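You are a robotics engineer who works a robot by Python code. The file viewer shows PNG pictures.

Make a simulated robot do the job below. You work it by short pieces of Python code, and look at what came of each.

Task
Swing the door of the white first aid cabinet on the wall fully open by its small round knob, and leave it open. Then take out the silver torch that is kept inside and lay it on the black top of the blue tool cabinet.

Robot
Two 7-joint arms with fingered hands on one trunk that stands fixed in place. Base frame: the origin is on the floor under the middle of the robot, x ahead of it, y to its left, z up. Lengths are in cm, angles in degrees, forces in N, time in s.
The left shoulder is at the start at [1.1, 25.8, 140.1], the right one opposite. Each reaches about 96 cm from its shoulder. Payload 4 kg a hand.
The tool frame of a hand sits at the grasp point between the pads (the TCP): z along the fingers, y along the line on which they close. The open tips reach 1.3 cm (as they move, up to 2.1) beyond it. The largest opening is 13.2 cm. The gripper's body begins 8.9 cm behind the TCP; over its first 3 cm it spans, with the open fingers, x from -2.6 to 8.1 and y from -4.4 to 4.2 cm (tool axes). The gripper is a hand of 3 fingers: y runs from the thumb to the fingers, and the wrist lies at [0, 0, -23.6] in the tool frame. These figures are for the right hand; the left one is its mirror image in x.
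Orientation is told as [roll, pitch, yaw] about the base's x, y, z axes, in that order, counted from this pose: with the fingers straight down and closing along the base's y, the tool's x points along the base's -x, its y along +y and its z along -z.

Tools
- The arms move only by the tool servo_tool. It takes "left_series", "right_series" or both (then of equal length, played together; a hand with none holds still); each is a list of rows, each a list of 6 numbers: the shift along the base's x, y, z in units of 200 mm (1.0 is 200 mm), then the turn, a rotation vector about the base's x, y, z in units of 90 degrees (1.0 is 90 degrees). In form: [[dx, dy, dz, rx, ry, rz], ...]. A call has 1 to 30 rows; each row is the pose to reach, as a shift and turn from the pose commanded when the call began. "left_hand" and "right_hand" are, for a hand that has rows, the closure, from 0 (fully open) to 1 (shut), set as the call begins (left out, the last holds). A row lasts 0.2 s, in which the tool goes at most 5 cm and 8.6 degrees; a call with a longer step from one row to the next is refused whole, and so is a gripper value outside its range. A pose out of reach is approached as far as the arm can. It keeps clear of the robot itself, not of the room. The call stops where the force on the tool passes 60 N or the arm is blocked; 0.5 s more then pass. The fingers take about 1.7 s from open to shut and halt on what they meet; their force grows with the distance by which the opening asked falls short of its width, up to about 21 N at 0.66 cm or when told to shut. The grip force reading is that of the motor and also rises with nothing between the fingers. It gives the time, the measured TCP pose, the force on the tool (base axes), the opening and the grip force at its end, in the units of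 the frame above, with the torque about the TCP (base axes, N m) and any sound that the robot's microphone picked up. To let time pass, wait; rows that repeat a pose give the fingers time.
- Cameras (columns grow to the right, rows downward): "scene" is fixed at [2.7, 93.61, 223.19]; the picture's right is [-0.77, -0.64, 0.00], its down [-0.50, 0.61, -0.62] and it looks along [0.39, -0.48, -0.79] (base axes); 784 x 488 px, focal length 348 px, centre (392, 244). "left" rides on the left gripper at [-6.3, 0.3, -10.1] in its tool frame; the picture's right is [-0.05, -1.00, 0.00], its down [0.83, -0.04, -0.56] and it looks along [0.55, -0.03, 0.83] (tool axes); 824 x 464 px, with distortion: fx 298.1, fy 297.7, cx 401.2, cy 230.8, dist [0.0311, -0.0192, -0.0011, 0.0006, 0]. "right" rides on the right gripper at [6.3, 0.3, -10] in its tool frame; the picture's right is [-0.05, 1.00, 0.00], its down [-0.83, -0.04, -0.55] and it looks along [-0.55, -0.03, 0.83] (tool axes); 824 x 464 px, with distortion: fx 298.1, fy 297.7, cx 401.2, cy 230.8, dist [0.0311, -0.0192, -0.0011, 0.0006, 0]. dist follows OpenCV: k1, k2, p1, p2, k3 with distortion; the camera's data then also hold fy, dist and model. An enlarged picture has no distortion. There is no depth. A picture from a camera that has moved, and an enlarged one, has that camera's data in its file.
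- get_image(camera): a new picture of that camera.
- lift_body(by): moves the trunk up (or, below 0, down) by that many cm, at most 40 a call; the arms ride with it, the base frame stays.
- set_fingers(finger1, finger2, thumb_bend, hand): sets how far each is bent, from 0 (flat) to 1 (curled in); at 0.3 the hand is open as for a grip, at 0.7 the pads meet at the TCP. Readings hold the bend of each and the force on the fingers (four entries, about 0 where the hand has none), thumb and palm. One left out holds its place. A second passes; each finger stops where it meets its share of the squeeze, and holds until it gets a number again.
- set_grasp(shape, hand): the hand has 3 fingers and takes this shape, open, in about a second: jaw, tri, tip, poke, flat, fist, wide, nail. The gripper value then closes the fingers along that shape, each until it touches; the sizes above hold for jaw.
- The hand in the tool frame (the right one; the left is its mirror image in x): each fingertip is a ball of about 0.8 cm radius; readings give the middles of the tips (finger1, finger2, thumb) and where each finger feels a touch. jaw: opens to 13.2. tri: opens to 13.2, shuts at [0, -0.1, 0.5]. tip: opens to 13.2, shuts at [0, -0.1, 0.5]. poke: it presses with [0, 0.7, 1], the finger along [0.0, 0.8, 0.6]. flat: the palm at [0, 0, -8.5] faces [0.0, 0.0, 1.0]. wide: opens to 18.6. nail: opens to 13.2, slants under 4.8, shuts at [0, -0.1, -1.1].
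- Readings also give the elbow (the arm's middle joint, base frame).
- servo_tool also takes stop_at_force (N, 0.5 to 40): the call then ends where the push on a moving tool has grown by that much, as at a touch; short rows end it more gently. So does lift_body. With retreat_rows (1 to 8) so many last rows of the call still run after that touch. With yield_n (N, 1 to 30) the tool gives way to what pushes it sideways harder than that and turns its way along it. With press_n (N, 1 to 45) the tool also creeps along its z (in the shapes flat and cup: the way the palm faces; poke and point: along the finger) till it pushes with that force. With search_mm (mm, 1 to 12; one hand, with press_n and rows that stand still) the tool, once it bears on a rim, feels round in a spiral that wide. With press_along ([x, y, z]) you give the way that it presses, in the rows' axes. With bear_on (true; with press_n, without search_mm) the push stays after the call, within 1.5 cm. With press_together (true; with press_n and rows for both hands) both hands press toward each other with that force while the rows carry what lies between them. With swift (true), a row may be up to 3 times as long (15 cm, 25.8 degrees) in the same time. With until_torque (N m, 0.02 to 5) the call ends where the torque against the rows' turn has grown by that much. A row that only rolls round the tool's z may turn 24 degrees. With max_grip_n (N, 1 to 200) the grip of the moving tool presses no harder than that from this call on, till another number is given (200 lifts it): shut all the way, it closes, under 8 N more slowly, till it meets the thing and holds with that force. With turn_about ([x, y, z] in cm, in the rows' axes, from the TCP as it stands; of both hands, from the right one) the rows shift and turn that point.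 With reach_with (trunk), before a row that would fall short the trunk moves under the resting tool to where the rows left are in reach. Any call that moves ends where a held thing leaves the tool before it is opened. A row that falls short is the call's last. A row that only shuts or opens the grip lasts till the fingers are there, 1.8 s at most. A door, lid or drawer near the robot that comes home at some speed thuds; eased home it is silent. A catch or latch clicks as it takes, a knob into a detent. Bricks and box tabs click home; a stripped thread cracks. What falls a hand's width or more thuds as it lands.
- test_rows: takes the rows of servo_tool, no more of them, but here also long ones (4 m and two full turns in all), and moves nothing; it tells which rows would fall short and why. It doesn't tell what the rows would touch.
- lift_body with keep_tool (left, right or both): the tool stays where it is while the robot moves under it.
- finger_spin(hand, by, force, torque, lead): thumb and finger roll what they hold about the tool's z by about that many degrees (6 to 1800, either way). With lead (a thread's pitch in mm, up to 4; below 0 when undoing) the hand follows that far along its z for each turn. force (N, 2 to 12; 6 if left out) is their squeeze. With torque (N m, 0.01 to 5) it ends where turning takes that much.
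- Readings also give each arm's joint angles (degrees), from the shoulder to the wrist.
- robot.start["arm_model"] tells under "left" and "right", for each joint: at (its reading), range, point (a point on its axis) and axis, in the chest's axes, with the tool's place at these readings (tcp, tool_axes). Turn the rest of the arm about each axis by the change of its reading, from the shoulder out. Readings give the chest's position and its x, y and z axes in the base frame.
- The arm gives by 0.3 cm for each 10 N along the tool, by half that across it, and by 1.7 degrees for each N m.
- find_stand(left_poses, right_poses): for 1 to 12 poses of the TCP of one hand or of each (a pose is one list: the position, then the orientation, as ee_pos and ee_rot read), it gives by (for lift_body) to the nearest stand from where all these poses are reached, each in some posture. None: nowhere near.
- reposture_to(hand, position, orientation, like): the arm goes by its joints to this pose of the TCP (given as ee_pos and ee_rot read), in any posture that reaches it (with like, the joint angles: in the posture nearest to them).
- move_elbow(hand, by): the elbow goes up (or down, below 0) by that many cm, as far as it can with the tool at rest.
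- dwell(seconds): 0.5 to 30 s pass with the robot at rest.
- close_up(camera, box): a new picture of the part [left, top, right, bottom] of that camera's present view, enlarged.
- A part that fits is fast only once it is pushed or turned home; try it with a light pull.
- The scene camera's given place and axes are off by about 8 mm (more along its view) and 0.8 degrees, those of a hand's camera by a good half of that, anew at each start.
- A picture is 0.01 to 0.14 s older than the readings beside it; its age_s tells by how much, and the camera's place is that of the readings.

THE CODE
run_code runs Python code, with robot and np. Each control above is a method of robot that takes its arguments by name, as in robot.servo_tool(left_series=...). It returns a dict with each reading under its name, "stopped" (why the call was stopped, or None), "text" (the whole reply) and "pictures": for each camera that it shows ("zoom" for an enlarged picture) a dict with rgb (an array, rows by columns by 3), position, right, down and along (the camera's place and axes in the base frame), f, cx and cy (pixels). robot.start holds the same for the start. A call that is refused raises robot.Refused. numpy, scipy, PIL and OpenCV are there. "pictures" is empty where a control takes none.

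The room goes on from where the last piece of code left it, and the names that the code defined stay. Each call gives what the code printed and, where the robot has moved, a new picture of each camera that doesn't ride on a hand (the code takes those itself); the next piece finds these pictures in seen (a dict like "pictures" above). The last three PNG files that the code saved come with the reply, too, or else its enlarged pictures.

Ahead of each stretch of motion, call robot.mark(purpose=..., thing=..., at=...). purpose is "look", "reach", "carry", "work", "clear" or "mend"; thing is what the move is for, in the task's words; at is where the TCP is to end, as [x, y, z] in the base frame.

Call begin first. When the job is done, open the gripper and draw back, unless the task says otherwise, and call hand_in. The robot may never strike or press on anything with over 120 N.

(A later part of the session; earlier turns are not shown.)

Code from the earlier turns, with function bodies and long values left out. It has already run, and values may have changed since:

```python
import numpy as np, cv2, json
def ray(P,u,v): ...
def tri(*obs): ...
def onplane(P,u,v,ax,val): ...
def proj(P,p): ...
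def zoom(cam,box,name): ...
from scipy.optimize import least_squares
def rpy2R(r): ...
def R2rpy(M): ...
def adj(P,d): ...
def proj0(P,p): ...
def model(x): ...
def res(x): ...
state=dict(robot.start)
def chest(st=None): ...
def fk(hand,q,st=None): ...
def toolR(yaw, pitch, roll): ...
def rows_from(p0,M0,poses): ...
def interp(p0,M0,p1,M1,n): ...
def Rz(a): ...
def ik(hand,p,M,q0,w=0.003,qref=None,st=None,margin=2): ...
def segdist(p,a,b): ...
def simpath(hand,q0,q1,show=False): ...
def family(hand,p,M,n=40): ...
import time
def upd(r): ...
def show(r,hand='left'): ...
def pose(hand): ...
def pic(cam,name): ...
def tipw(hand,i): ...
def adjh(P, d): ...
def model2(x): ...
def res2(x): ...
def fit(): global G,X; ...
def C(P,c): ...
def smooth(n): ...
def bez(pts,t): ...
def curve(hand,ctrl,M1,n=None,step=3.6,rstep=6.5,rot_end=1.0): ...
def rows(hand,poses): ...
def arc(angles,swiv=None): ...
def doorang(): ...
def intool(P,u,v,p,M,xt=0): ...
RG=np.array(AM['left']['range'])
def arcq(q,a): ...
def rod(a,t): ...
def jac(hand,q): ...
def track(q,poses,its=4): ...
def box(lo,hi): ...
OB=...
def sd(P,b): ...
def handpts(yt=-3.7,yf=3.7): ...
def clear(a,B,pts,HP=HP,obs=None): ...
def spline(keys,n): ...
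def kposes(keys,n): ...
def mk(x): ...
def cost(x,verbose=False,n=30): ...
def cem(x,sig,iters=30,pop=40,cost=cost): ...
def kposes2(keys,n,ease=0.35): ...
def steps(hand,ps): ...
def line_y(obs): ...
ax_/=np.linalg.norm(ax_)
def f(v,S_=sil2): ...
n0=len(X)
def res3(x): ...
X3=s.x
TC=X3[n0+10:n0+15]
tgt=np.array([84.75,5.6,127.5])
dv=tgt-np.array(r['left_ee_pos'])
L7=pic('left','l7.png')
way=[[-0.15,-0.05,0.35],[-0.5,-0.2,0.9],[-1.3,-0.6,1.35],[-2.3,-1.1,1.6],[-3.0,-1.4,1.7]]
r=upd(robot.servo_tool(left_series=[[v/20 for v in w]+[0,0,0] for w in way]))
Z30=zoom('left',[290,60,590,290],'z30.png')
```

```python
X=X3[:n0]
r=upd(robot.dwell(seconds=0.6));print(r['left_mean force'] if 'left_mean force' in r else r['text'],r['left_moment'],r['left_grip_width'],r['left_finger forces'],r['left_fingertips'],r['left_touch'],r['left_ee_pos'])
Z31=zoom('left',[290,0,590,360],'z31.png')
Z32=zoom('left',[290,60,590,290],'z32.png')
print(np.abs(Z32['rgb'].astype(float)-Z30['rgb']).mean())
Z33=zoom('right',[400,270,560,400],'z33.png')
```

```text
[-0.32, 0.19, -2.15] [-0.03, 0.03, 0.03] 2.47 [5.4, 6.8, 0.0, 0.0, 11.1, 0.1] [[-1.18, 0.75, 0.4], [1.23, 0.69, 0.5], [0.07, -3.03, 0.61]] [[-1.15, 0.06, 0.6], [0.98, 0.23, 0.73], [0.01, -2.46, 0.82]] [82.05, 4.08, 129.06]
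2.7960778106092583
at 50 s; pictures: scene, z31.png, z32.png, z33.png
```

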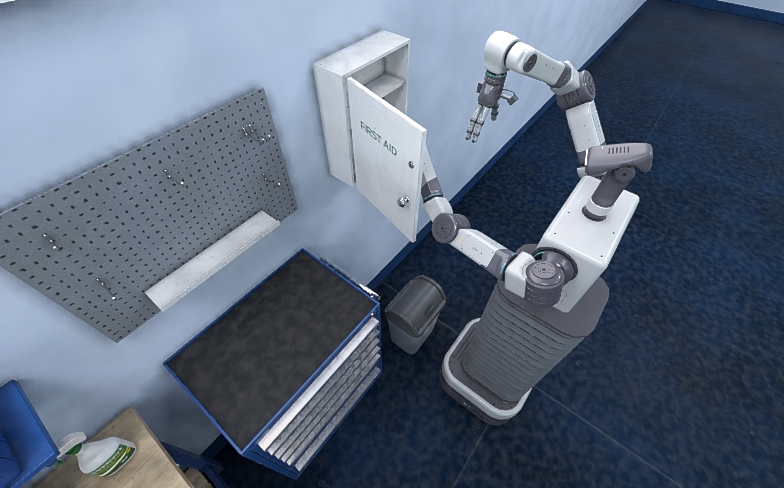

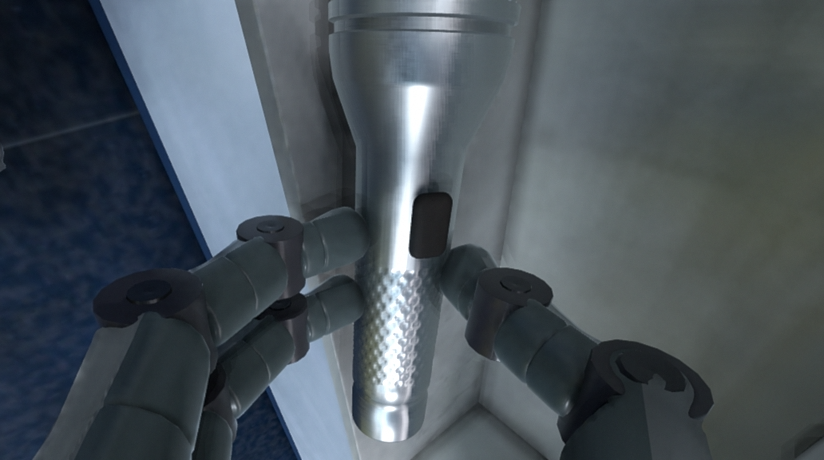

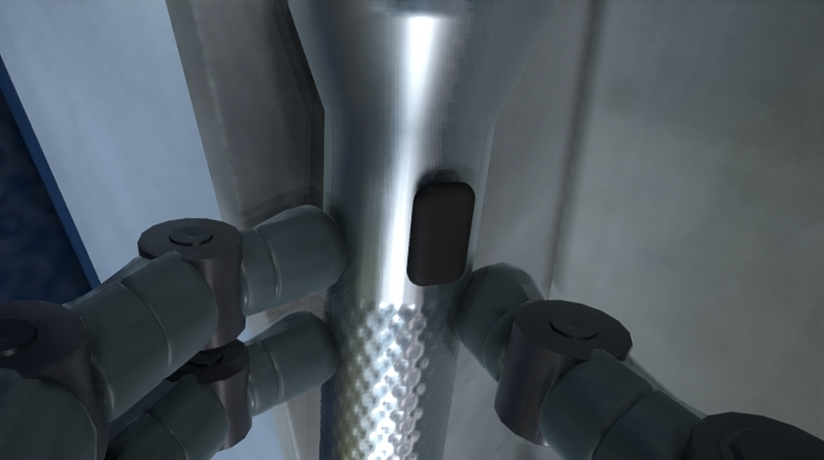

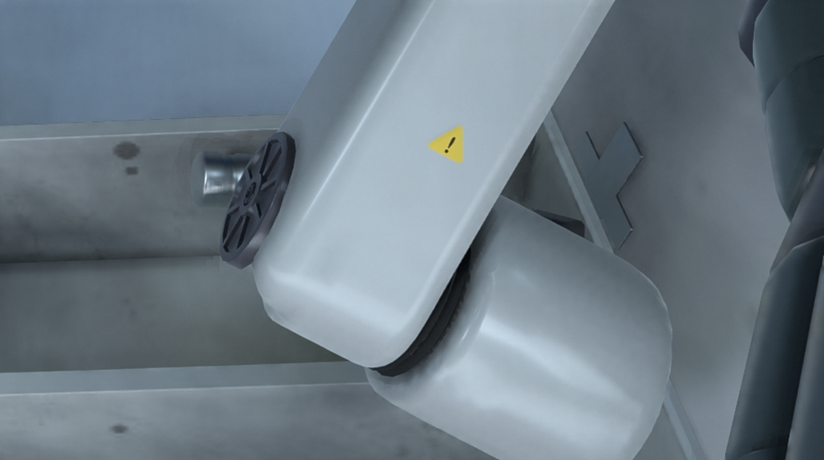

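```python
A32=C(Z32,2);A31=C(Z31,2);B33=C(Z33,1)
def fitaxis(obs,x0_):
    def f(v):
        p0=np.array([v[0],5,v[1]]);d=np.array([v[2],1,v[3]]);d/=np.linalg.norm(d);o=[]
        for P,u,w,rr in obs:
            c0,rd=ray(P,u,w);n=np.cross(rd,d);n/=np.linalg.norm(n);o.append(abs((p0-c0)@n)-rr)
        return o
    s=least_squares(f,x0_);return s.x.round(3),np.round(s.fun,2)
# head radius from the picture taken at rest
A29=C(L7,2)
for P,u,w in((A29,385,35),(A29,549,35)):
    c0,rd=ray(P,u,w);n=np.cross(rd,ax_);n/=np.linalg.norm(n);print('head r',abs((np.array([TC[0],5,TC[1]])-c0)@n))
obs=[(A32,324,125,1.44),(A32,324,200,1.44),(A32,321,430,1.44),(A32,494,125,1.44),(A32,484,220,1.44),(A32,454,430,1.44),(A31,329,40,2.2),(A31,515,40,2.2),(A31,353,405,1.48),(A31,426,410,1.48),(B33,225,152,1.48),(B33,222,199,1.48)]
v,e=fitaxis(obs,[83.5,129,.2,0]);print(v,e)
print('head centre',np.array([v[0],5,v[1]])+8*np.array([v[2],1,v[3]]),'tail',np.array([v[0],5,v[1]])-7*np.array([v[2],1,v[3]]))
print('tail tri',tri((A31,389,420),(B33,203,175)))
p,M=pose('left');print('axis in tool',M.T@(np.array([v[0],5,v[1]])-p),M.T@np.array([v[2],1,v[3]]))
```

```text
head r 2.1113301967169
head r 2.24908726082212
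[ 8.3801e+01  1.2882e+02  1.9200e-01 -3.0000e-02] [ 0.05  0.03 -0.01  0.    0.11  0.24 -0.04 -0.08 -0.06  0.11 -0.02 -0.41]
head centre [ 85.337  13.    128.58 ] tail [ 82.457  -2.    129.03 ]
tail tri (array([ 81.84,  -2.68, 129.49]), [0.17, 0.17])
axis in tool [-1.2367828  -1.08482703  1.12406389] [-1.0182086   0.02103185  0.02393551]
at 50 s; pictures: none, as the robot has not moved
```

```python
robot.mark(purpose='mend',thing='silver torch, deeper hold nearer its head',at=[82,5.6,127.6])
way=[[-0.4,0,-0.1,1.5],[-0.65,0,-0.35,2.5],[-0.7,0,-0.65,3],[-0.7,0,-0.9,3],[-0.7,0,-1.1,3]]
r=upd(robot.servo_tool(left_series=[[w[0]/20,w[1]/20,w[2]/20,0,0,w[3]/90] for w in way],stop_at_force=3));show(r);print(r['left_fingertips'],r.get('left_touch'),r['left_bend'])
Z34=zoom('left',[290,0,590,360],'z34.png')
Z35=zoom('right',[400,270,560,400],'z35.png')
```

```text
stopped: stopped in row 5 (left hand): the force on the tool changed by as much as was asked; the commanded pose now lies on the row's line, as far along as the tool got
  ee_pos [81.21, 4.07, 128.4]
  ee_rot [-37.2, -0.4, 81.6]
  contact_force [0.1, -0.3, 2.5]
  moment [0.03, -0.04, -0.02]
  grip_width 2.43
  grasp_force 9.2
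  finger forces [5.9, 3.0, 0.0, 0.0, 10.2, 0.1]
  joint angles [73.9, -7.2, -37.7, 48.6, 20.6, -80.1, -154.7]
  elbow [34.03, 19.6, 133.01]
[[-1.18, 0.75, 0.4], [1.2, 0.86, 0.26], [0.01, -3.03, 0.49]] [[-1.08, 0.19, 0.62], [1.24, 0.22, 0.45], [0.07, -2.41, 0.68]] [0.71, 0.71, 0.59]
at 52 s; pictures: scene, z34.png, z35.png
```

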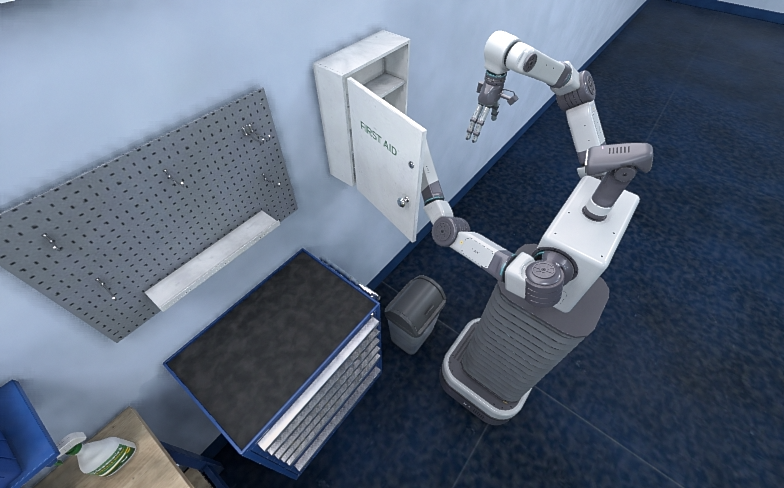

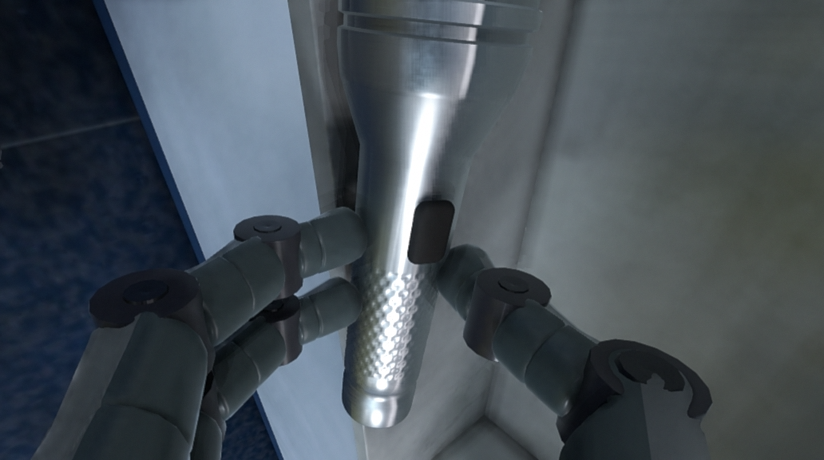

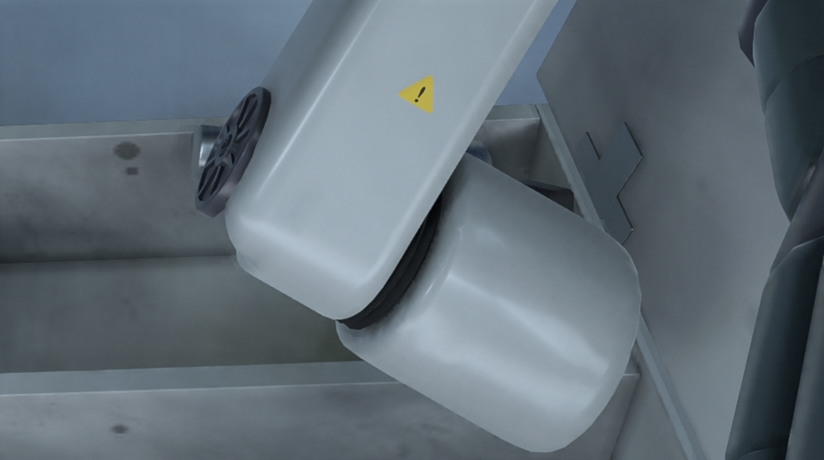

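```python
A34=C(Z34,2);B35=C(Z35,1)
obs=[(A34,359,150,1.44),(A34,356,200,1.44),(A34,345,340,1.44),(A34,472,165,1.44),(A34,456,215,1.44),(A34,424,340,1.44),(A34,339,45,2.18),(A34,536,55,2.18),(A34,343,395,1.48),(A34,411,400,1.48),(B35,210,125,1.48)]
v,e=fitaxis(obs,[83.5,129,.2,0]);print(v,e)
def f2(v):
    o=[];p0=np.array([v[0],5,126.27+1.48+(5+2.2)*0.052]);d=np.array([v[1],1,0.052]);d/=np.linalg.norm(d)
    for P,u,w,rr in obs:
        c0,rd=ray(P,u,w);n=np.cross(rd,d);n/=np.linalg.norm(n);o.append(abs((p0-c0)@n)-rr)
    return o
s=least_squares(f2,[83,.2]);print(s.x,s.fun.round(2))
print('edge',[onplane(A34,u,w,2,126.27) for u,w in((310,10),(327,150),(366,440))],onplane(B35,150,134,2,126.27))
print([tipw('left',i).round(2) for i in range(3)])
```

```text
[8.28920e+01 1.28111e+02 1.21000e-01 9.30000e-02] [ 0.05  0.04  0.06  0.04 -0.03 -0.04 -0.07  0.01 -0.06  0.01 -0.02]
[82.87591731  0.16266637] [ 0.06  0.04  0.03  0.06 -0.03 -0.08 -0.03  0.07 -0.11 -0.06 -0.01]
edge [array([ 81.73,  10.43, 126.27]), array([ 81.7 ,   7.26, 126.27]), array([ 81.79,  -7.97, 126.27])] [ 81.68  -5.56 126.27]
[array([ 81.03,   5.29, 127.64]), array([ 80.51,   2.97, 127.66]), array([ 83.89,   3.65, 129.84])]
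at 52 s; pictures: none, as the robot has not moved
```

```python
r=upd(robot.servo_tool(left_series=[[0.2/20,0,0.05/20,0,0,0],[0.35/20,0,0.05/20,0,0,0]]));show(r)
r=upd(robot.set_fingers(hand='left',thumb_bend=0.50));print(r['left_fingertips'],r['left_bend'],r['left_finger forces'],r['left_ee_pos'],r['left_contact_force'],r.get('left_touch'))
Z36=zoom('left',[290,0,590,360],'z36.png')
Z37=zoom('right',[400,270,560,400],'z37.png')
```

```text
stopped: None
  ee_pos [81.55, 4.27, 128.31]
  ee_rot [-37.1, -0.4, 81.7]
  contact_force [-1.5, -0.2, 0.6]
  moment [0.04, -0.03, 0.03]
  grip_width 2.41
  grasp_force 11.0
  finger forces [7.2, 4.4, 0.0, 0.0, 11.5, 0.0]
  joint angles [74.6, -7.5, -37.7, 46.9, 21.1, -79.3, -155.1]
  elbow [34.29, 19.41, 133.45]
[[-1.23, 0.38, 0.32], [1.13, 0.38, 0.33], [-0.01, -4.32, 0.54]] [0.72, 0.72, 0.49] [0.1, 0.0, 0.0, 0.1, 0.0, 0.0] [81.66, 4.31, 128.29] [-0.6, 0.2, 0.0] None
at 54 s; pictures: scene, z36.png, z37.png
```

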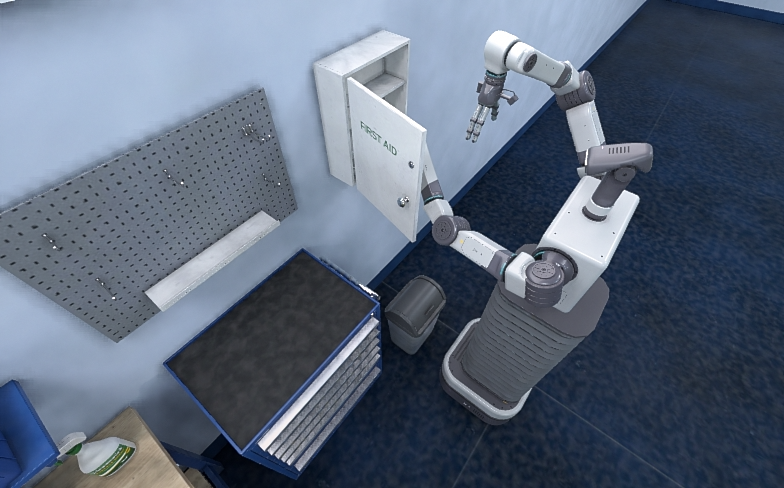

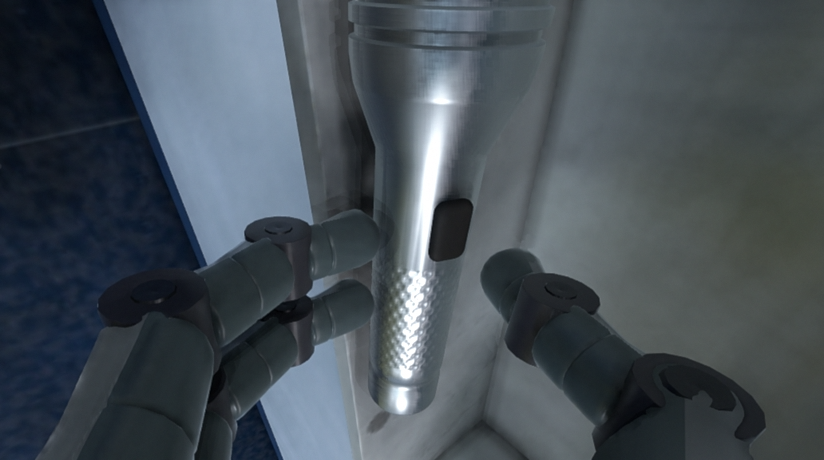

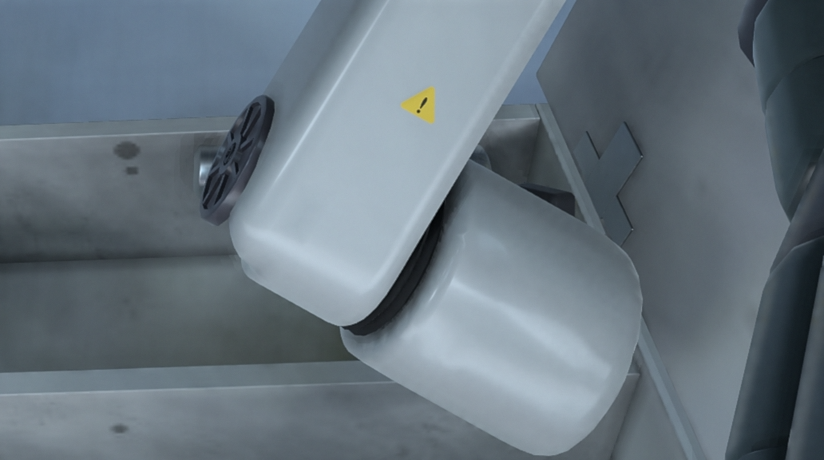

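```python
A36=C(Z36,2);B37=C(Z37,1)
obs=[(A36,375,160,1.44),(A36,373,200,1.44),(A36,370,345,1.44),(A36,484,170,1.44),(A36,474,215,1.44),(A36,445,340,1.44),(A36,351,50,2.18),(A36,541,60,2.18),(A36,368,390,1.48),(A36,435,392,1.48),(B37,208,149,1.48)]
print(fitaxis(obs,[83.5,129,.2,0]))
s=least_squares(f2,[83,.2]);print(s.x,s.fun.round(2))
ax2=np.array([s.x[1],1,0.052]);ax2/=np.linalg.norm(ax2);p5=np.array([s.x[0],5,126.27+1.48+7.2*0.052])
def alongs(P,u,w):
    o,d=ray(P,u,w);A_=np.array([ax2,-d]).T;t=np.linalg.lstsq(A_,o-p5,rcond=None)[0];return t[0]
print('cone start s',alongs(A36,375,155),alongs(A36,486,165),'tips s',[(tipw('left',i)-p5)@ax2 for i in range(3)],[tipw('left',i).round(2) for i in range(3)])
OB['floor']=box([81.7,-17.4,125.3],[94,17.9,126.27])
ft=np.array(state['left_fingertips']);qn=np.array(state['left_joint angles'])
fw=np.array([ax2[1],-ax2[0],0]);fw/=np.linalg.norm(fw)
for pit in (56,58,59,60):
    c=p5+0.7*ax2;Mt=toolR(-8,pit,-90)
    tipmid=c-fw*1.9;tipmid[2]=126.27+0.78
    Tg=tipmid-Mt@np.array([0,ft[:2,1].mean(),ft[:2,2].mean()])
    tr=track(qn,interp(*pose('left'),Tg,Mt,4));q,e,a,B_,pts=tr[-1]
    print(pit,Tg.round(2),(Mt.T@(c-Tg)).round(2),q.round(0),clear(a,B_,pts,handpts(ft[2,1],ft[0,1]),obs=('door','lwall','shelf','floor')),robot.test_rows(left_series=rows('left',[(Tg,Mt)]))['text'][:90])
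```

```text
(array([8.39870e+01, 1.28218e+02, 5.50000e-02, 6.00000e-02]), array([ 0.04,  0.06,  0.01,  0.04,  0.03, -0.04, -0.06, -0.02, -0.01,
       -0.03, -0.07]))
[8.40826262e+01 6.28270792e-02] [ 0.06  0.08  0.02  0.06  0.05 -0.02 -0.03  0.02 -0.   -0.03 -0.07]
cone start s 2.1868000563450187 2.14266447609417 tips s [np.float64(0.37917648184092284), np.float64(-1.9710022132587222), np.float64(-1.0246321210451903)] [array([ 81.73,   5.54, 127.81]), array([ 81.39,   3.21, 127.79]), array([ 85.39,   3.77, 130.47])]
56 [ 82.36   5.8  127.53] [-0.15 -1.81  0.46] [  79.   -8.  -37.   38.   24.  -78. -158.] {'door': (3.8, 2.1), 'floor': (18.5, -0.2), 'shelf': (8.7, 2.5), 'lwall': (9.2, 3.9)} every row is in reach
left fingertips at the last pose, as now bent (base frame): [[82.3, 
58 [ 82.38   5.8  127.53] [-0.15 -1.82  0.39] [  82.  -10.  -38.   31.   27.  -77. -159.] {'door': (4.5, 2.0), 'floor': (18.5, -0.2), 'shelf': (8.2, 2.1), 'lwall': (8.7, 3.7)} every row is in reach
left fingertips at the last pose, as now bent (base frame): [[82.3, 
59 [ 82.39   5.79 127.52] [-0.15 -1.82  0.35] [  84.  -11.  -38.   27.   28.  -76. -160.] {'door': (5.1, 2.0), 'floor': (18.5, -0.2), 'shelf': (8.0, 1.9), 'lwall': (8.5, 3.6)} every row is in reach
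left fingertips at the last pose, as now bent (base frame): [[82.3, 
60 [ 82.4    5.79 127.52] [-0.15 -1.82  0.31] [  88.  -13.  -39.   20.   31.  -74. -162.] {'door': (5.0, 2.0), 'floor': (18.5, -0.2), 'shelf': (7.8, 1.7), 'lwall': (8.3, 3.5)} every row is in reach
left fingertips at the last pose, as now bent (base frame): [[82.3,
at 54 s; pictures: scene
```

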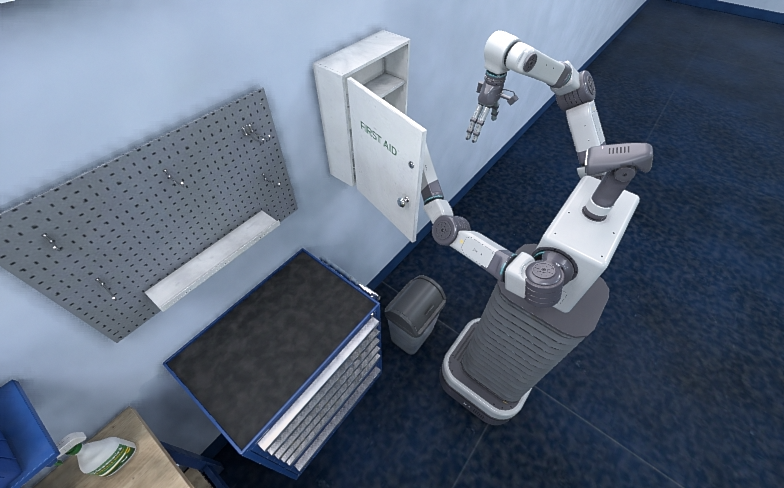

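```python
Mt=toolR(-8,58.5,-90);tipmid=c-fw*2.0;tipmid[2]=126.27+0.75
Tg=tipmid-Mt@np.array([0,ft[:2,1].mean(),ft[:2,2].mean()])
p,M=pose('left');ps=interp(p,M,Tg,Mt,5)
ps=[(p+(Tg-p)*np.array([a,b_,c2]),M_) for (a,b_,c2),(_,M_) in zip([(.1,.3,.15),(.3,.6,.4),(.55,.85,.65),(.8,1,.85),(1,1,1)],ps)]
robot.mark(purpose='mend',thing='silver torch, deeper hold nearer its head',at=[float(v) for v in Tg.round(1)])
r=upd(robot.servo_tool(left_series=rows('left',ps),stop_at_force=3));show(r);print(Tg,r['left_fingertips'],r.get('left_touch'))
Z38=zoom('left',[290,0,590,360],'z38.png')
```

```text
stopped: None
  ee_pos [82.19, 5.68, 127.39]
  ee_rot [-31.7, -0.2, 82.1]
  contact_force [0.9, -0.3, 1.1]
  moment [-0.01, -0.01, -0.03]
  grip_width 3.28
  grasp_force 0.1
  finger forces [0.2, 0.1, 0.1, 0.0, 0.5, 0.0]
  joint angles [80.9, -9.7, -37.5, 34.2, 25.7, -78.8, -158.6]
  elbow [34.42, 18.42, 137.29]
[ 82.28308591   5.80163124 127.49565751] [[-1.23, 0.38, 0.32], [1.13, 0.38, 0.33], [-0.01, -4.26, 0.39]] [None, None, [0.02, -3.42, 0.29]]
at 57 s; pictures: scene, z38.png
```

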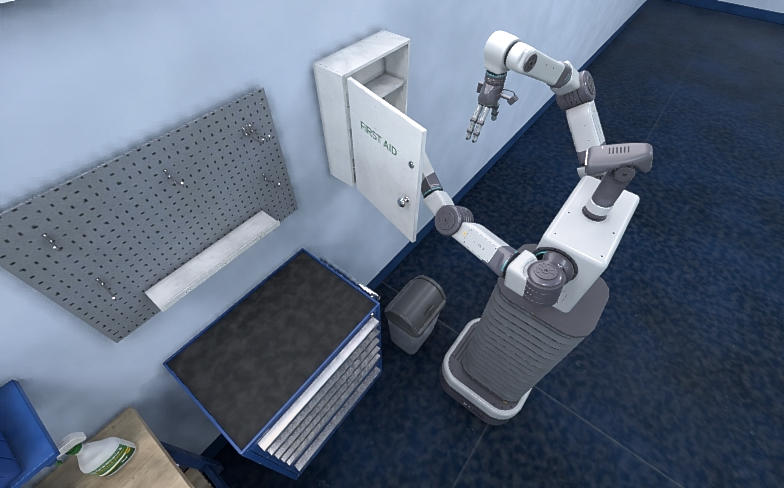

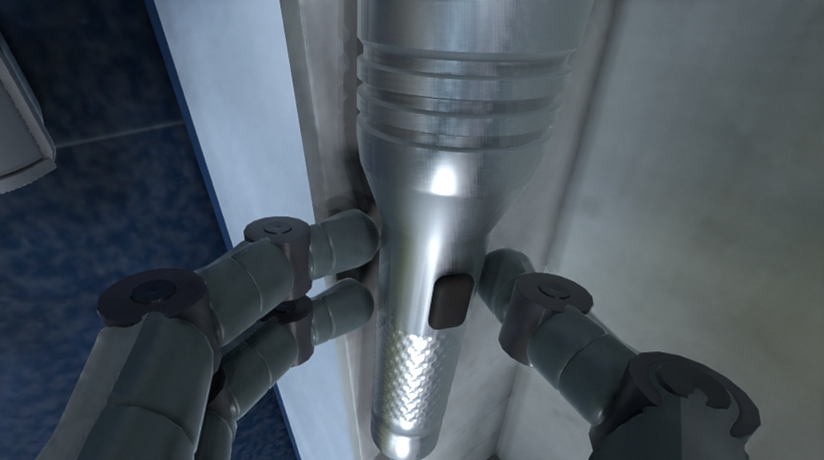

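```python
r=upd(robot.set_fingers(hand='left',finger1=0.745,finger2=0.745,thumb_bend=0.78));show(r);print(r['left_fingertips'],r.get('left_touch'),r['left_bend'])
Z39=zoom('left',[290,0,590,360],'z39.png')
```

```text
stopped: None
  ee_pos [82.23, 5.81, 127.5]
  ee_rot [-31.7, -0.2, 82.1]
  contact_force [0.6, -0.7, 2.2]
  moment [0.02, -0.03, -0.01]
  grip_width 2.71
  grasp_force 17.0
  finger forces [8.3, 8.4, 0.1, 0.0, 17.7, 0.0]
  joint angles [81.0, -9.7, -37.5, 34.1, 25.8, -78.8, -158.6]
  elbow [34.42, 18.42, 137.29]
[[-1.23, 0.48, 0.19], [1.2, 0.52, 0.14], [-0.01, -3.42, 0.44]] [[-1.23, -0.01, 0.35], [1.13, -0.09, 0.32], [0.06, -2.98, 0.2]] [0.72, 0.72, 0.56]
at 58 s; pictures: scene, z39.png
```

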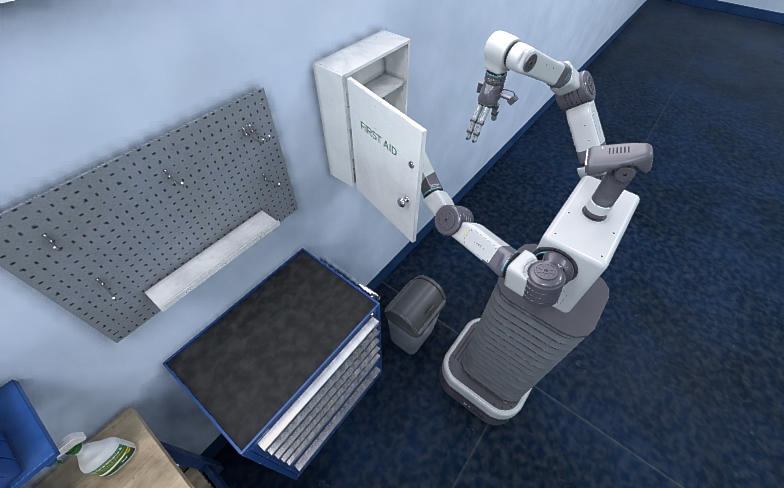

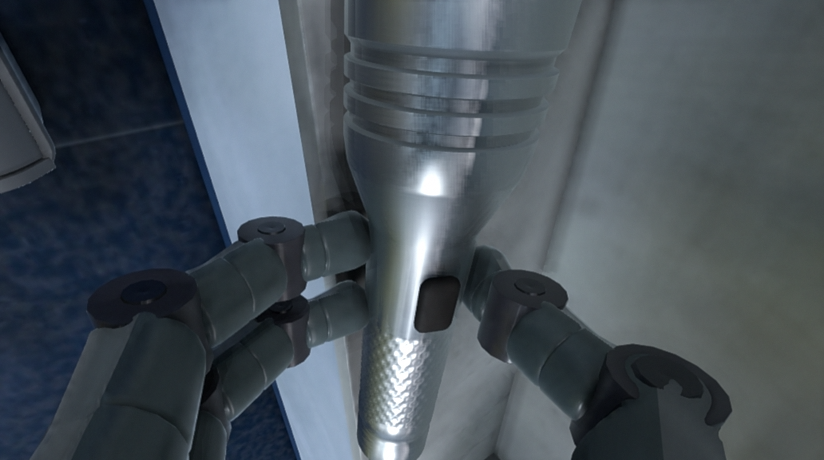

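```python
robot.mark(purpose='carry',thing='silver torch',at=[63,57,99])
p,M=pose('left')
ps=[(p+np.array(d),toolR(-8,pt,-90)) for d,pt in (([0,0,0.4],58),([-0.05,-0.1,1.0],56.5),([-0.2,-0.4,1.7],54),([-0.4,-0.8,2.3],51.5),([-0.6,-1.1,2.6],50))]
qn=np.array(state['left_joint angles']);HPg=handpts(-3.4,0.5)
print([clear(a,B_,pts,HPg,obs=('shelf',)) for q,e,a,B_,pts in track(qn,ps)])
r=upd(robot.servo_tool(left_series=rows('left',ps)));show(r);print(r['left_fingertips'],r.get('left_touch'),r['left_bend'])
Z40=zoom('left',[290,0,590,360],'z40.png')
```

```text
[{'shelf': (8.5, 2.1)}, {'shelf': (9.2, 1.9)}, {'shelf': (10.1, 1.9)}, {'shelf': (11.0, 1.6)}, {'shelf': (11.6, 1.3)}]
stopped: None
  ee_pos [81.43, 4.69, 130.1]
  ee_rot [-39.8, 0.2, 82.2]
  contact_force [0.3, 1.1, -2.0]
  moment [0.03, -0.01, -0.01]
  grip_width 2.71
  grasp_force 17.0
  finger forces [8.6, 8.9, 0.0, 0.0, 16.4, 0.1]
  joint angles [73.5, -6.0, -37.2, 51.7, 19.8, -79.9, -153.9]
  elbow [34.12, 20.63, 132.75]
[[-1.23, 0.48, 0.19], [1.2, 0.52, 0.14], [-0.01, -3.42, 0.44]] [[-1.24, 0.03, 0.26], [1.07, -0.11, 0.34], [0.02, -3.04, 0.31]] [0.72, 0.72, 0.56]
at 60 s; pictures: scene, z40.png
```

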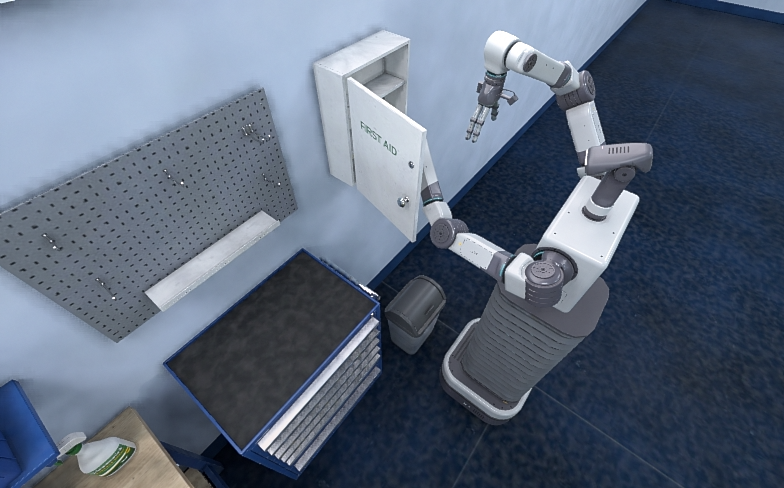

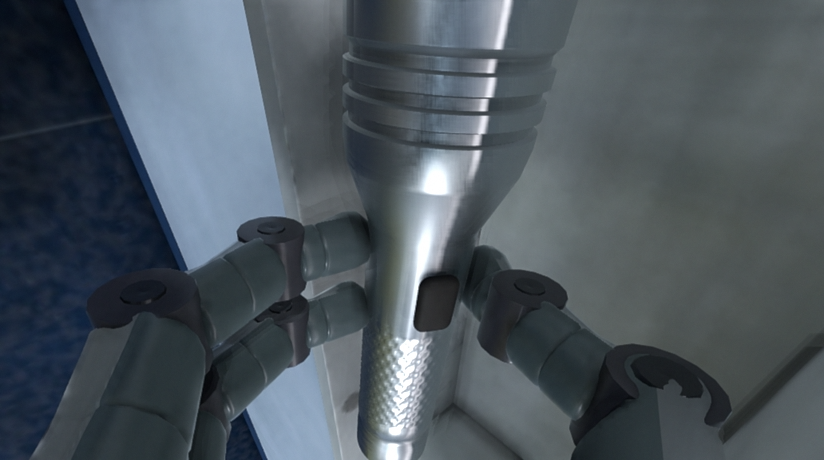

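```python
TP=np.array([[x,-1.5,0.3,1.5] for x in(6.5,4,1.5,-1)]+[[x,-1.5,0.3,2.6] for x in(-4.5,-7)])
HT=np.vstack([HPg,TP])
OB['tool']=box([44,37,0],[94.5,109,97])
q0=np.array(state['left_joint angles']);pc,Mc=pose('left');a0=pc
def mk2(x):
    k=x[:-3].reshape(-1,6);return [list(pc)+[-8,50,-90]]+[list(v) for v in k]+[[x[-3],x[-2],103,x[-1],66,-90]]
def cost2(x,verbose=False,n=30):
    keys=mk2(x);f_,s_=spline(keys,n);tr=track(q0,kposes(keys,n),its=3);c=s_[-1]*0.08;qp=q0
    c+=max(0,62-x[-3])**2+max(0,57-x[-2])**2
    for k in keys:c+=0.004*(k[5]+90)**2
    for i,(q,e,a,B_,pts) in enumerate(tr):
        cl=clear(a,B_,pts,HT,obs=('door','rhand','shelf','floor','tool'))
        c+=max(0,(5 if i>3 else 3.3)-cl['door'][0])**2+max(0,6-cl['rhand'][0])**2+max(0,6-cl['tool'][0])**2
        c+=max(0,(5 if i>3 else 2.5)-cl['door'][1])**2*2+max(0,(6 if i<n-3 else 3)-cl['tool'][1])**2
        c+=max(0,(1.8 if i<2 else 3)-cl['shelf'][1])**2*3+max(0,(1.8 if i<2 else 3)-cl['floor'][1])**2*3
        c+=(np.maximum(0,RG[:,0]+8-q)**2+np.maximum(0,q-RG[:,1]+8)**2).sum()*0.1+max(0,e-0.3)*3
        c+=np.sum((q-qp)**2)*0.0008;qp=q
        if verbose and (i%2==1 or i<3): print(a.round(0),q.round(0),round(e,1),pts[3].round(0),cl)
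    return c
xi=np.r_[np.array([[76,3,130,-6,42,-90],[66,5,120,-5,25,-90],[58,20,109,0,22,-90],[58,42,108,12,40,-90]]).ravel(),63,58,25]
sg=np.r_[np.array([[1,1,.6,3,4,1],[3,3,3,6,6,3],[3,3,3,8,6,3],[3,3,2,8,6,3]]).ravel(),1,1,8]
t0=time.time();bst=cem(xi,sg,30,36,cost2);print(bst[0],np.round(mk2(bst[1]),0),time.time()-t0);cost2(bst[1],True)
```

```text
8.973698182295323 [[ 81.   5. 130.  -8.  50. -90.]
 [ 76.   3. 129.  -5.  48. -89.]
 [ 68.   2. 121.  -8.  45. -90.]
 [ 58.  19. 106.  -2.  30. -91.]
 [ 58.  43. 106.  13.  44. -87.]
 [ 63.  57. 103.  22.  66. -90.]] 28.080925226211548
[ 79.   4. 130.] [  68.   -5.  -38.   61.   16.  -84. -150.] 0.0 [ 34.  21. 130.] {'door': (3.6, 3.8), 'floor': (22.5, 1.9), 'shelf': (14.4, 2.4), 'rhand': (14.1, 21.6), 'tool': (32.5, 40.3)}
[ 76.   3. 129.] [  64.   -4.  -39.   69.   13.  -87. -147.] 0.0 [ 33.  21. 127.] {'door': (4.3, 4.5), 'floor': (23.7, 2.6), 'shelf': (16.8, 4.8), 'rhand': (13.3, 19.7), 'tool': (30.5, 40.4)}
[ 74.   2. 128.] [  59.   -3.  -40.   76.   10.  -89. -145.] 0.0 [ 32.  22. 125.] {'door': (4.9, 5.6), 'floor': (24.5, 3.7), 'shelf': (18.9, 7.6), 'rhand': (12.6, 18.8), 'tool': (28.5, 39.7)}
[ 72.   2. 126.] [  54.   -2.  -41.   82.    9.  -89. -144.] 0.0 [ 30.  22. 122.] {'door': (5.6, 6.4), 'floor': (25.0, 5.2), 'shelf': (20.9, 10.6), 'rhand': (12.8, 19.0), 'tool': (26.6, 38.4)}
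[ 68.   2. 121.] [  44.    2.  -42.   93.    5.  -86. -143.] 0.0 [ 27.  25. 117.] {'door': (6.3, 7.7), 'floor': (26.2, 9.3), 'shelf': (25.1, 16.8), 'rhand': (15.8, 21.6), 'tool': (23.6, 34.6)}
[ 65.   4. 116.] [  34.    8.  -44.  101.    1.  -80. -141.] 0.0 [ 22.  28. 113.] {'door': (6.9, 7.9), 'floor': (28.7, 14.1), 'shelf': (30.1, 22.6), 'rhand': (20.6, 25.8), 'tool': (23.0, 30.0)}
[ 63.   8. 112.] [  24.   15.  -43.  108.   -5.  -72. -138.] 0.0 [ 17.  32. 110.] {'door': (7.3, 8.2), 'floor': (32.1, 18.7), 'shelf': (35.3, 27.7), 'rhand': (26.2, 30.6), 'tool': (23.5, 24.8)}
[ 60.  12. 109.] [  15.   21.  -41.  111.  -12.  -64. -134.] 0.0 [ 12.  36. 109.] {'door': (6.1, 8.3), 'floor': (35.4, 22.5), 'shelf': (39.9, 31.8), 'rhand': (31.4, 35.4), 'tool': (23.3, 19.3)}
[ 59.  17. 107.] [   8.   26.  -37.  114.  -16.  -58. -130.] 0.0 [  8.  39. 109.] {'door': (5.5, 7.4), 'floor': (38.1, 25.1), 'shelf': (43.2, 34.7), 'rhand': (35.5, 39.3), 'tool': (22.1, 13.9)}
[ 58.  23. 106.] [   3.   31.  -33.  116.  -17.  -55. -128.] 0.0 [  5.  42. 110.] {'door': (5.3, 6.9), 'floor': (39.7, 27.0), 'shelf': (45.0, 36.6), 'rhand': (38.1, 41.8), 'tool': (20.1, 9.4)}
[ 57.  29. 106.] [  -0.   36.  -28.  117.  -12.  -56. -128.] 0.0 [  4.  44. 112.] {'door': (5.0, 6.5), 'floor': (40.4, 28.6), 'shelf': (45.5, 38.0), 'rhand': (39.6, 43.5), 'tool': (18.5, 7.3)}
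[ 57.  34. 106.] [  -1.   41.  -23.  118.   -4.  -58. -129.] 0.0 [  4.  47. 114.] {'door': (4.7, 6.7), 'floor': (40.4, 29.5), 'shelf': (45.1, 39.3), 'rhand': (40.7, 44.8), 'tool': (18.2, 7.6)}
[ 57.  40. 106.] [   1.   46.  -19.  117.    7.  -62. -132.] 0.0 [  5.  49. 116.] {'door': (6.0, 8.6), 'floor': (40.1, 31.1), 'shelf': (44.2, 40.9), 'rhand': (40.7, 46.3), 'tool': (19.2, 7.8)}
[ 58.  45. 106.] [   5.   49.  -17.  113.   18.  -65. -135.] 0.0 [  6.  51. 117.] {'door': (8.9, 12.0), 'floor': (39.6, 33.1), 'shelf': (43.3, 43.0), 'rhand': (40.7, 48.4), 'tool': (20.5, 7.6)}
[ 60.  49. 105.] [  11.   50.  -17.  105.   27.  -69. -139.] 0.0 [  9.  51. 119.] {'door': (12.9, 16.2), 'floor': (39.1, 35.5), 'shelf': (42.5, 43.9), 'rhand': (40.7, 51.2), 'tool': (21.4, 6.7)}
[ 61.  53. 104.] [  20.   50.  -19.   95.   34.  -73. -144.] 0.0 [ 12.  51. 120.] {'door': (17.7, 21.0), 'floor': (38.9, 38.4), 'shelf': (42.2, 44.3), 'rhand': (40.7, 54.8), 'tool': (21.8, 5.3)}
[ 63.  57. 103.] [  31.   47.  -22.   80.   39.  -76. -150.] 0.0 [ 16.  50. 121.] {'door': (21.7, 26.1), 'floor': (39.4, 40.1), 'shelf': (42.7, 45.3), 'rhand': (40.7, 58.9), 'tool': (21.7, 3.7)}
at 60 s; pictures: none, as the robot has not moved
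```

```python
keys=mk2(bst[1]);keys[1][2]=129.6
ps=kposes2(keys,30,ease=0.6);print(steps('left',ps))
_,_,pts,J=jac('left',q0);sgn=-np.sign(J[4,5]);mins=[]
for q,e,a,B_,pts in track(q0,ps):
    a6=jac('left',q)[3][3:,5]/30*sgn   # toward the forearm's side
    P_=np.array([pts[5]+a6*t for t in(-2.5,0,4,7.5)]+[pts[5]+a6*7+(pts[3]-pts[5]-a6*7)*t for t in(.2,.4,.6)])
    cl=clear(a,B_,pts,HT,obs=('floor','shelf'))
    mins.append([round(float((sd(P_,OB[k])-5).min()),1) for k in('door','rhand','tool')]+[cl['floor'][1],cl['shelf'][1]])
print(np.array(mins).min(0))
t=robot.test_rows(left_series=rows('left',ps))['text'];print(t)
if t.startswith('every') and np.array(mins).min(0)[:3].min()>3 and np.array(mins).min(0)[3:].min()>1.1:
    robot.mark(purpose='carry',thing='silver torch',at=[63,57,98])
    r=upd(robot.servo_tool(left_series=rows('left',ps)));show(r);print(r['left_fingertips'],r.get('left_touch'),r['left_bend'])
    Z41=zoom('left',[290,0,590,360],'z41.png');L9=pic('left','l9.png')
    Z42=zoom('scene',[240,220,420,360],'z42.png')
```

```text
[3.8 3.7]
[ 3.9 12.9 17.2  2.   1.4]
every row is in reach
left fingertips at the last pose, as now bent (base frame): [[62.2, 58.2, 102.6], [63.1, 55.9, 102.7], [66.2, 58.4, 104.0]]
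stopped: None
  ee_pos [63.05, 57.29, 102.79]
  ee_rot [-24.0, 0.0, 111.6]
  contact_force [-0.8, 0.5, -2.2]
  moment [-0.01, 0.04, 0.02]
  grip_width 2.7
  grasp_force 16.2
  finger forces [7.8, 8.7, 0.0, 0.0, 16.2, 0.1]
  joint angles [30.6, 46.8, -22.4, 80.3, 39.4, -76.2, -149.9]
  elbow [16.3, 49.99, 120.76]
[[-1.23, 0.48, 0.19], [1.21, 0.42, 0.1], [-0.01, -3.42, 0.44]] [[-1.23, -0.01, 0.27], [1.05, -0.13, 0.18], [0.04, -3.03, 0.33]] [0.72, 0.72, 0.56]
at 66 s; pictures: scene, z41.png, l9.png, z42.png
```

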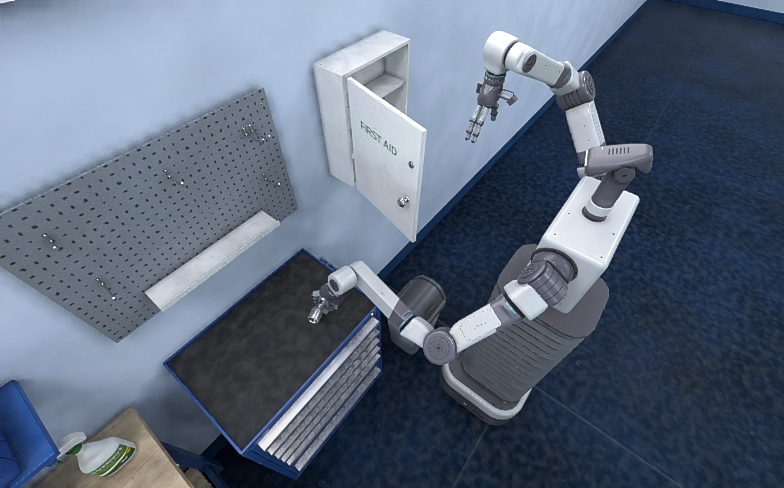

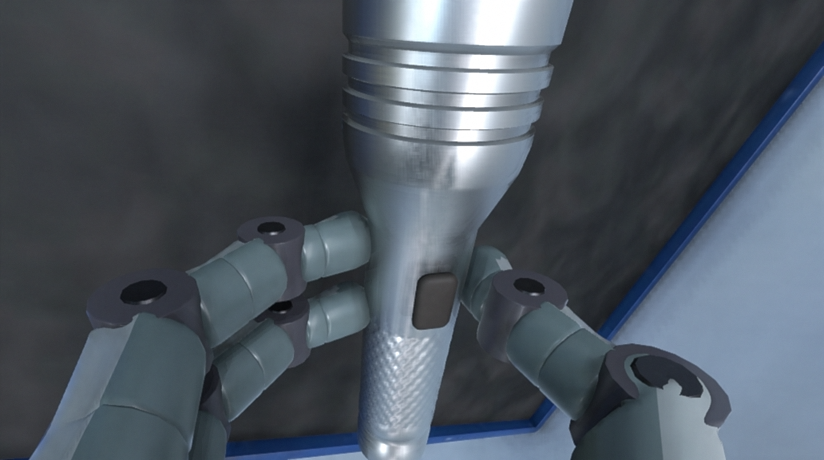

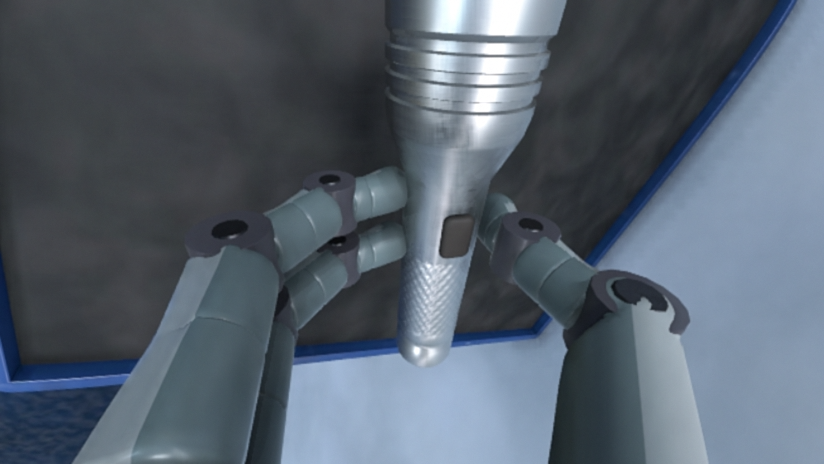

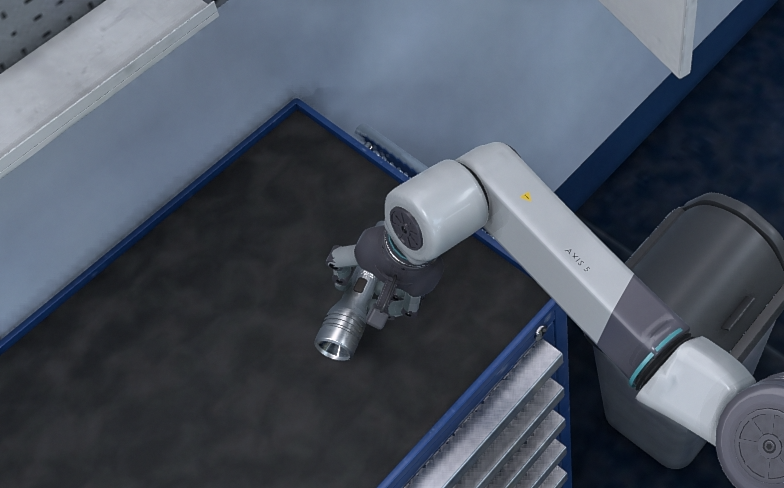

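```python
A9=C(L9,2)
print('mat corner',onplane(A9,20,365,1,42.1),onplane(A9,531,329,1,42.1),'rim',onplane(A9,8,381,1,42.1))
p,M=pose('left');Mp=toolR(21.6,75,-90);p1=np.array([p[0],p[1],99.4])
ps=curve('left',[p1],Mp,n=4)
print(robot.test_rows(left_series=rows('left',ps+[(p1-[0,0,3],Mp)]))['text'][:60])
robot.mark(purpose='carry',thing='silver torch',at=[63,57.3,97.5])
r=upd(robot.servo_tool(left_series=rows('left',ps)));show(r)
if r['stopped'] is None:
    r=upd(robot.servo_tool(left_series=[[0,0,-0.3*i/20,0,0,0] for i in range(1,13)],stop_at_force=3));show(r);print(r['left_fingertips'],r.get('left_touch'))
Z43=zoom('left',[290,0,590,360],'z43.png')
Z44=zoom('scene',[285,275,355,335],'z44.png')
```

```text
mat corner [49.79 42.1  95.99] [93.35 42.1  96.14] rim [49.64 42.1  96.95]
every row is in reach
left fingertips at the last pose, as n
stopped: None
  ee_pos [62.96, 57.23, 99.64]
  ee_rot [-15.2, 0.2, 111.6]
  contact_force [-0.4, -0.1, -2.9]
  moment [0.0, 0.01, -0.04]
  grip_width 2.68
  grasp_force 16.6
  finger forces [7.6, 8.7, 0.0, 0.0, 16.2, 0.0]
  joint angles [38.0, 42.9, -26.4, 68.3, 42.8, -80.1, -155.1]
  elbow [18.94, 47.83, 121.43]
stopped: stopped in row 8 (left hand): the force on the tool changed by as much as was asked; the commanded pose now lies on the row's line, as far along as the tool got
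  ee_pos [63.1, 57.12, 97.8]
  ee_rot [-15.2, 0.2, 111.6]
  contact_force [-0.5, 0.0, -1.3]
  moment [0.04, 0.03, 0.03]
  grip_width 2.67
  grasp_force 16.9
  finger forces [8.6, 8.6, 0.0, 0.1, 17.0, 0.0]
  joint angles [37.7, 42.0, -27.2, 66.4, 42.4, -78.0, -155.4]
  elbow [19.32, 47.44, 121.08]
[[-1.21, 0.52, 0.05], [1.21, 0.42, 0.1], [-0.01, -3.42, 0.44]] [[-1.21, -0.06, 0.22], [1.09, -0.09, 0.14], [-0.03, -3.02, 0.33]]
at 70 s; pictures: scene, z43.png, z44.png
```

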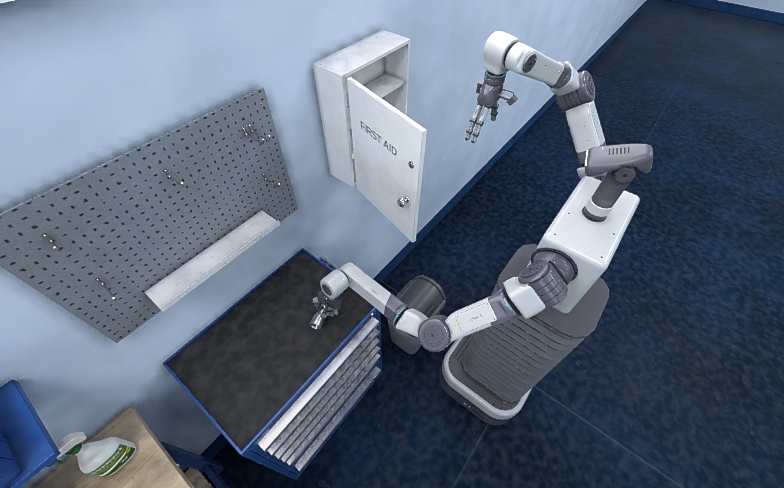

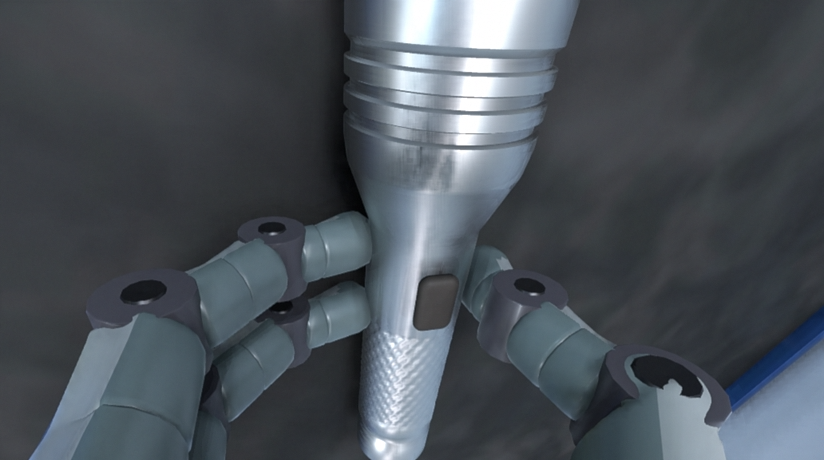

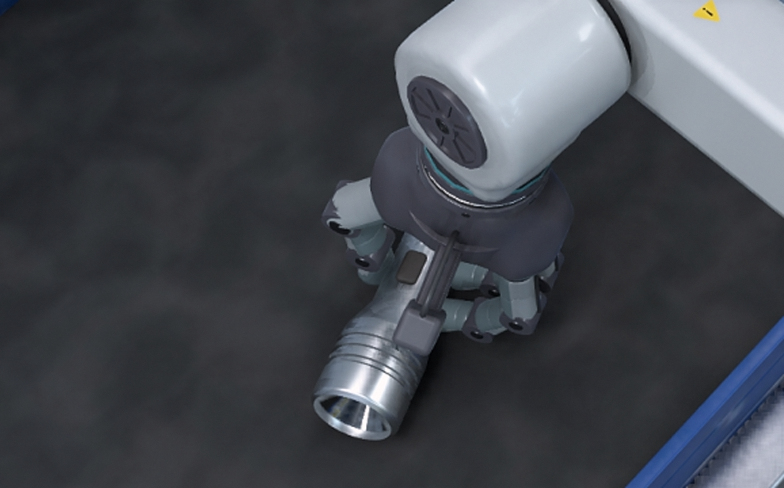

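```python
robot.mark(purpose='clear',thing='silver torch',at=[54,55,113])
r=upd(robot.set_fingers(hand='left',finger1=0.66,finger2=0.66,thumb_bend=0.49));show(r);print(r['left_fingertips'],r.get('left_touch'))
Z45=zoom('left',[290,0,590,360],'z45.png')
Z46=zoom('scene',[285,275,355,335],'z46.png')
p,M=pose('left');qn=np.array(state['left_joint angles'])
ps=curve('left',[p+np.array([-0.8,-0.3,8]),np.array([55,55,113.])],toolR(21.6,68,-90),n=8)
for q,e,a,B_,pts in track(qn,ps):print(a.round(1),q.round(0),clear(a,B_,pts,handpts(-7.4,7.4),obs=('door','tool')))
print(robot.test_rows(left_series=rows('left',ps))['text'][:60])
```

```text
stopped: None
  ee_pos [63.05, 57.24, 97.92]
  ee_rot [-15.3, 0.2, 111.6]
  contact_force [-0.3, -0.4, 0.7]
  moment [-0.02, -0.01, -0.02]
  grip_width 4.58
  grasp_force 0.1
  finger forces [0.0, 0.1, 0.0, 0.0, 0.0, 0.0]
  joint angles [37.6, 42.1, -27.1, 66.5, 42.4, -77.9, -155.3]
  elbow [19.13, 47.5, 121.04]
[[-1.25, 1.42, 0.57], [1.26, 1.54, 0.5], [-0.03, -4.48, 0.32]] None
[62.8 57.2 99.4] [  37.   43.  -27.   68.   43.  -79. -155.] {'door': (21.6, 28.2), 'tool': (19.3, -0.9)}
[ 62.4  57.  101.4] [  36.   45.  -25.   73.   43.  -81. -153.] {'door': (21.7, 27.3), 'tool': (21.3, 1.0)}
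[ 61.5  56.8 103.8] [  34.   47.  -23.   79.   43.  -83. -152.] {'door': (21.9, 26.4), 'tool': (22.9, 3.3)}
[ 60.4  56.5 106.2] [  31.   49.  -21.   85.   44.  -85. -149.] {'door': (22.0, 25.4), 'tool': (24.7, 5.6)}
[ 58.9  56.1 108.5] [  28.   52.  -18.   91.   45.  -87. -147.] {'door': (21.9, 24.5), 'tool': (26.4, 7.7)}
[ 57.4  55.6 110.4] [  25.   54.  -15.   97.   46.  -89. -145.] {'door': (21.0, 23.5), 'tool': (28.1, 9.5)}
[ 56.   55.3 112. ] [  22.   56.  -12.  101.   47.  -90. -143.] {'door': (20.3, 22.8), 'tool': (29.5, 11.0)}
[ 55.  55. 113.] [  19.   57.  -10.  105.   48.  -91. -142.] {'door': (19.8, 22.2), 'tool': (30.5, 12.0)}
every row is in reach
left fingertips at the last pose, as n
at 71 s; pictures: scene, z45.png, z46.png
```

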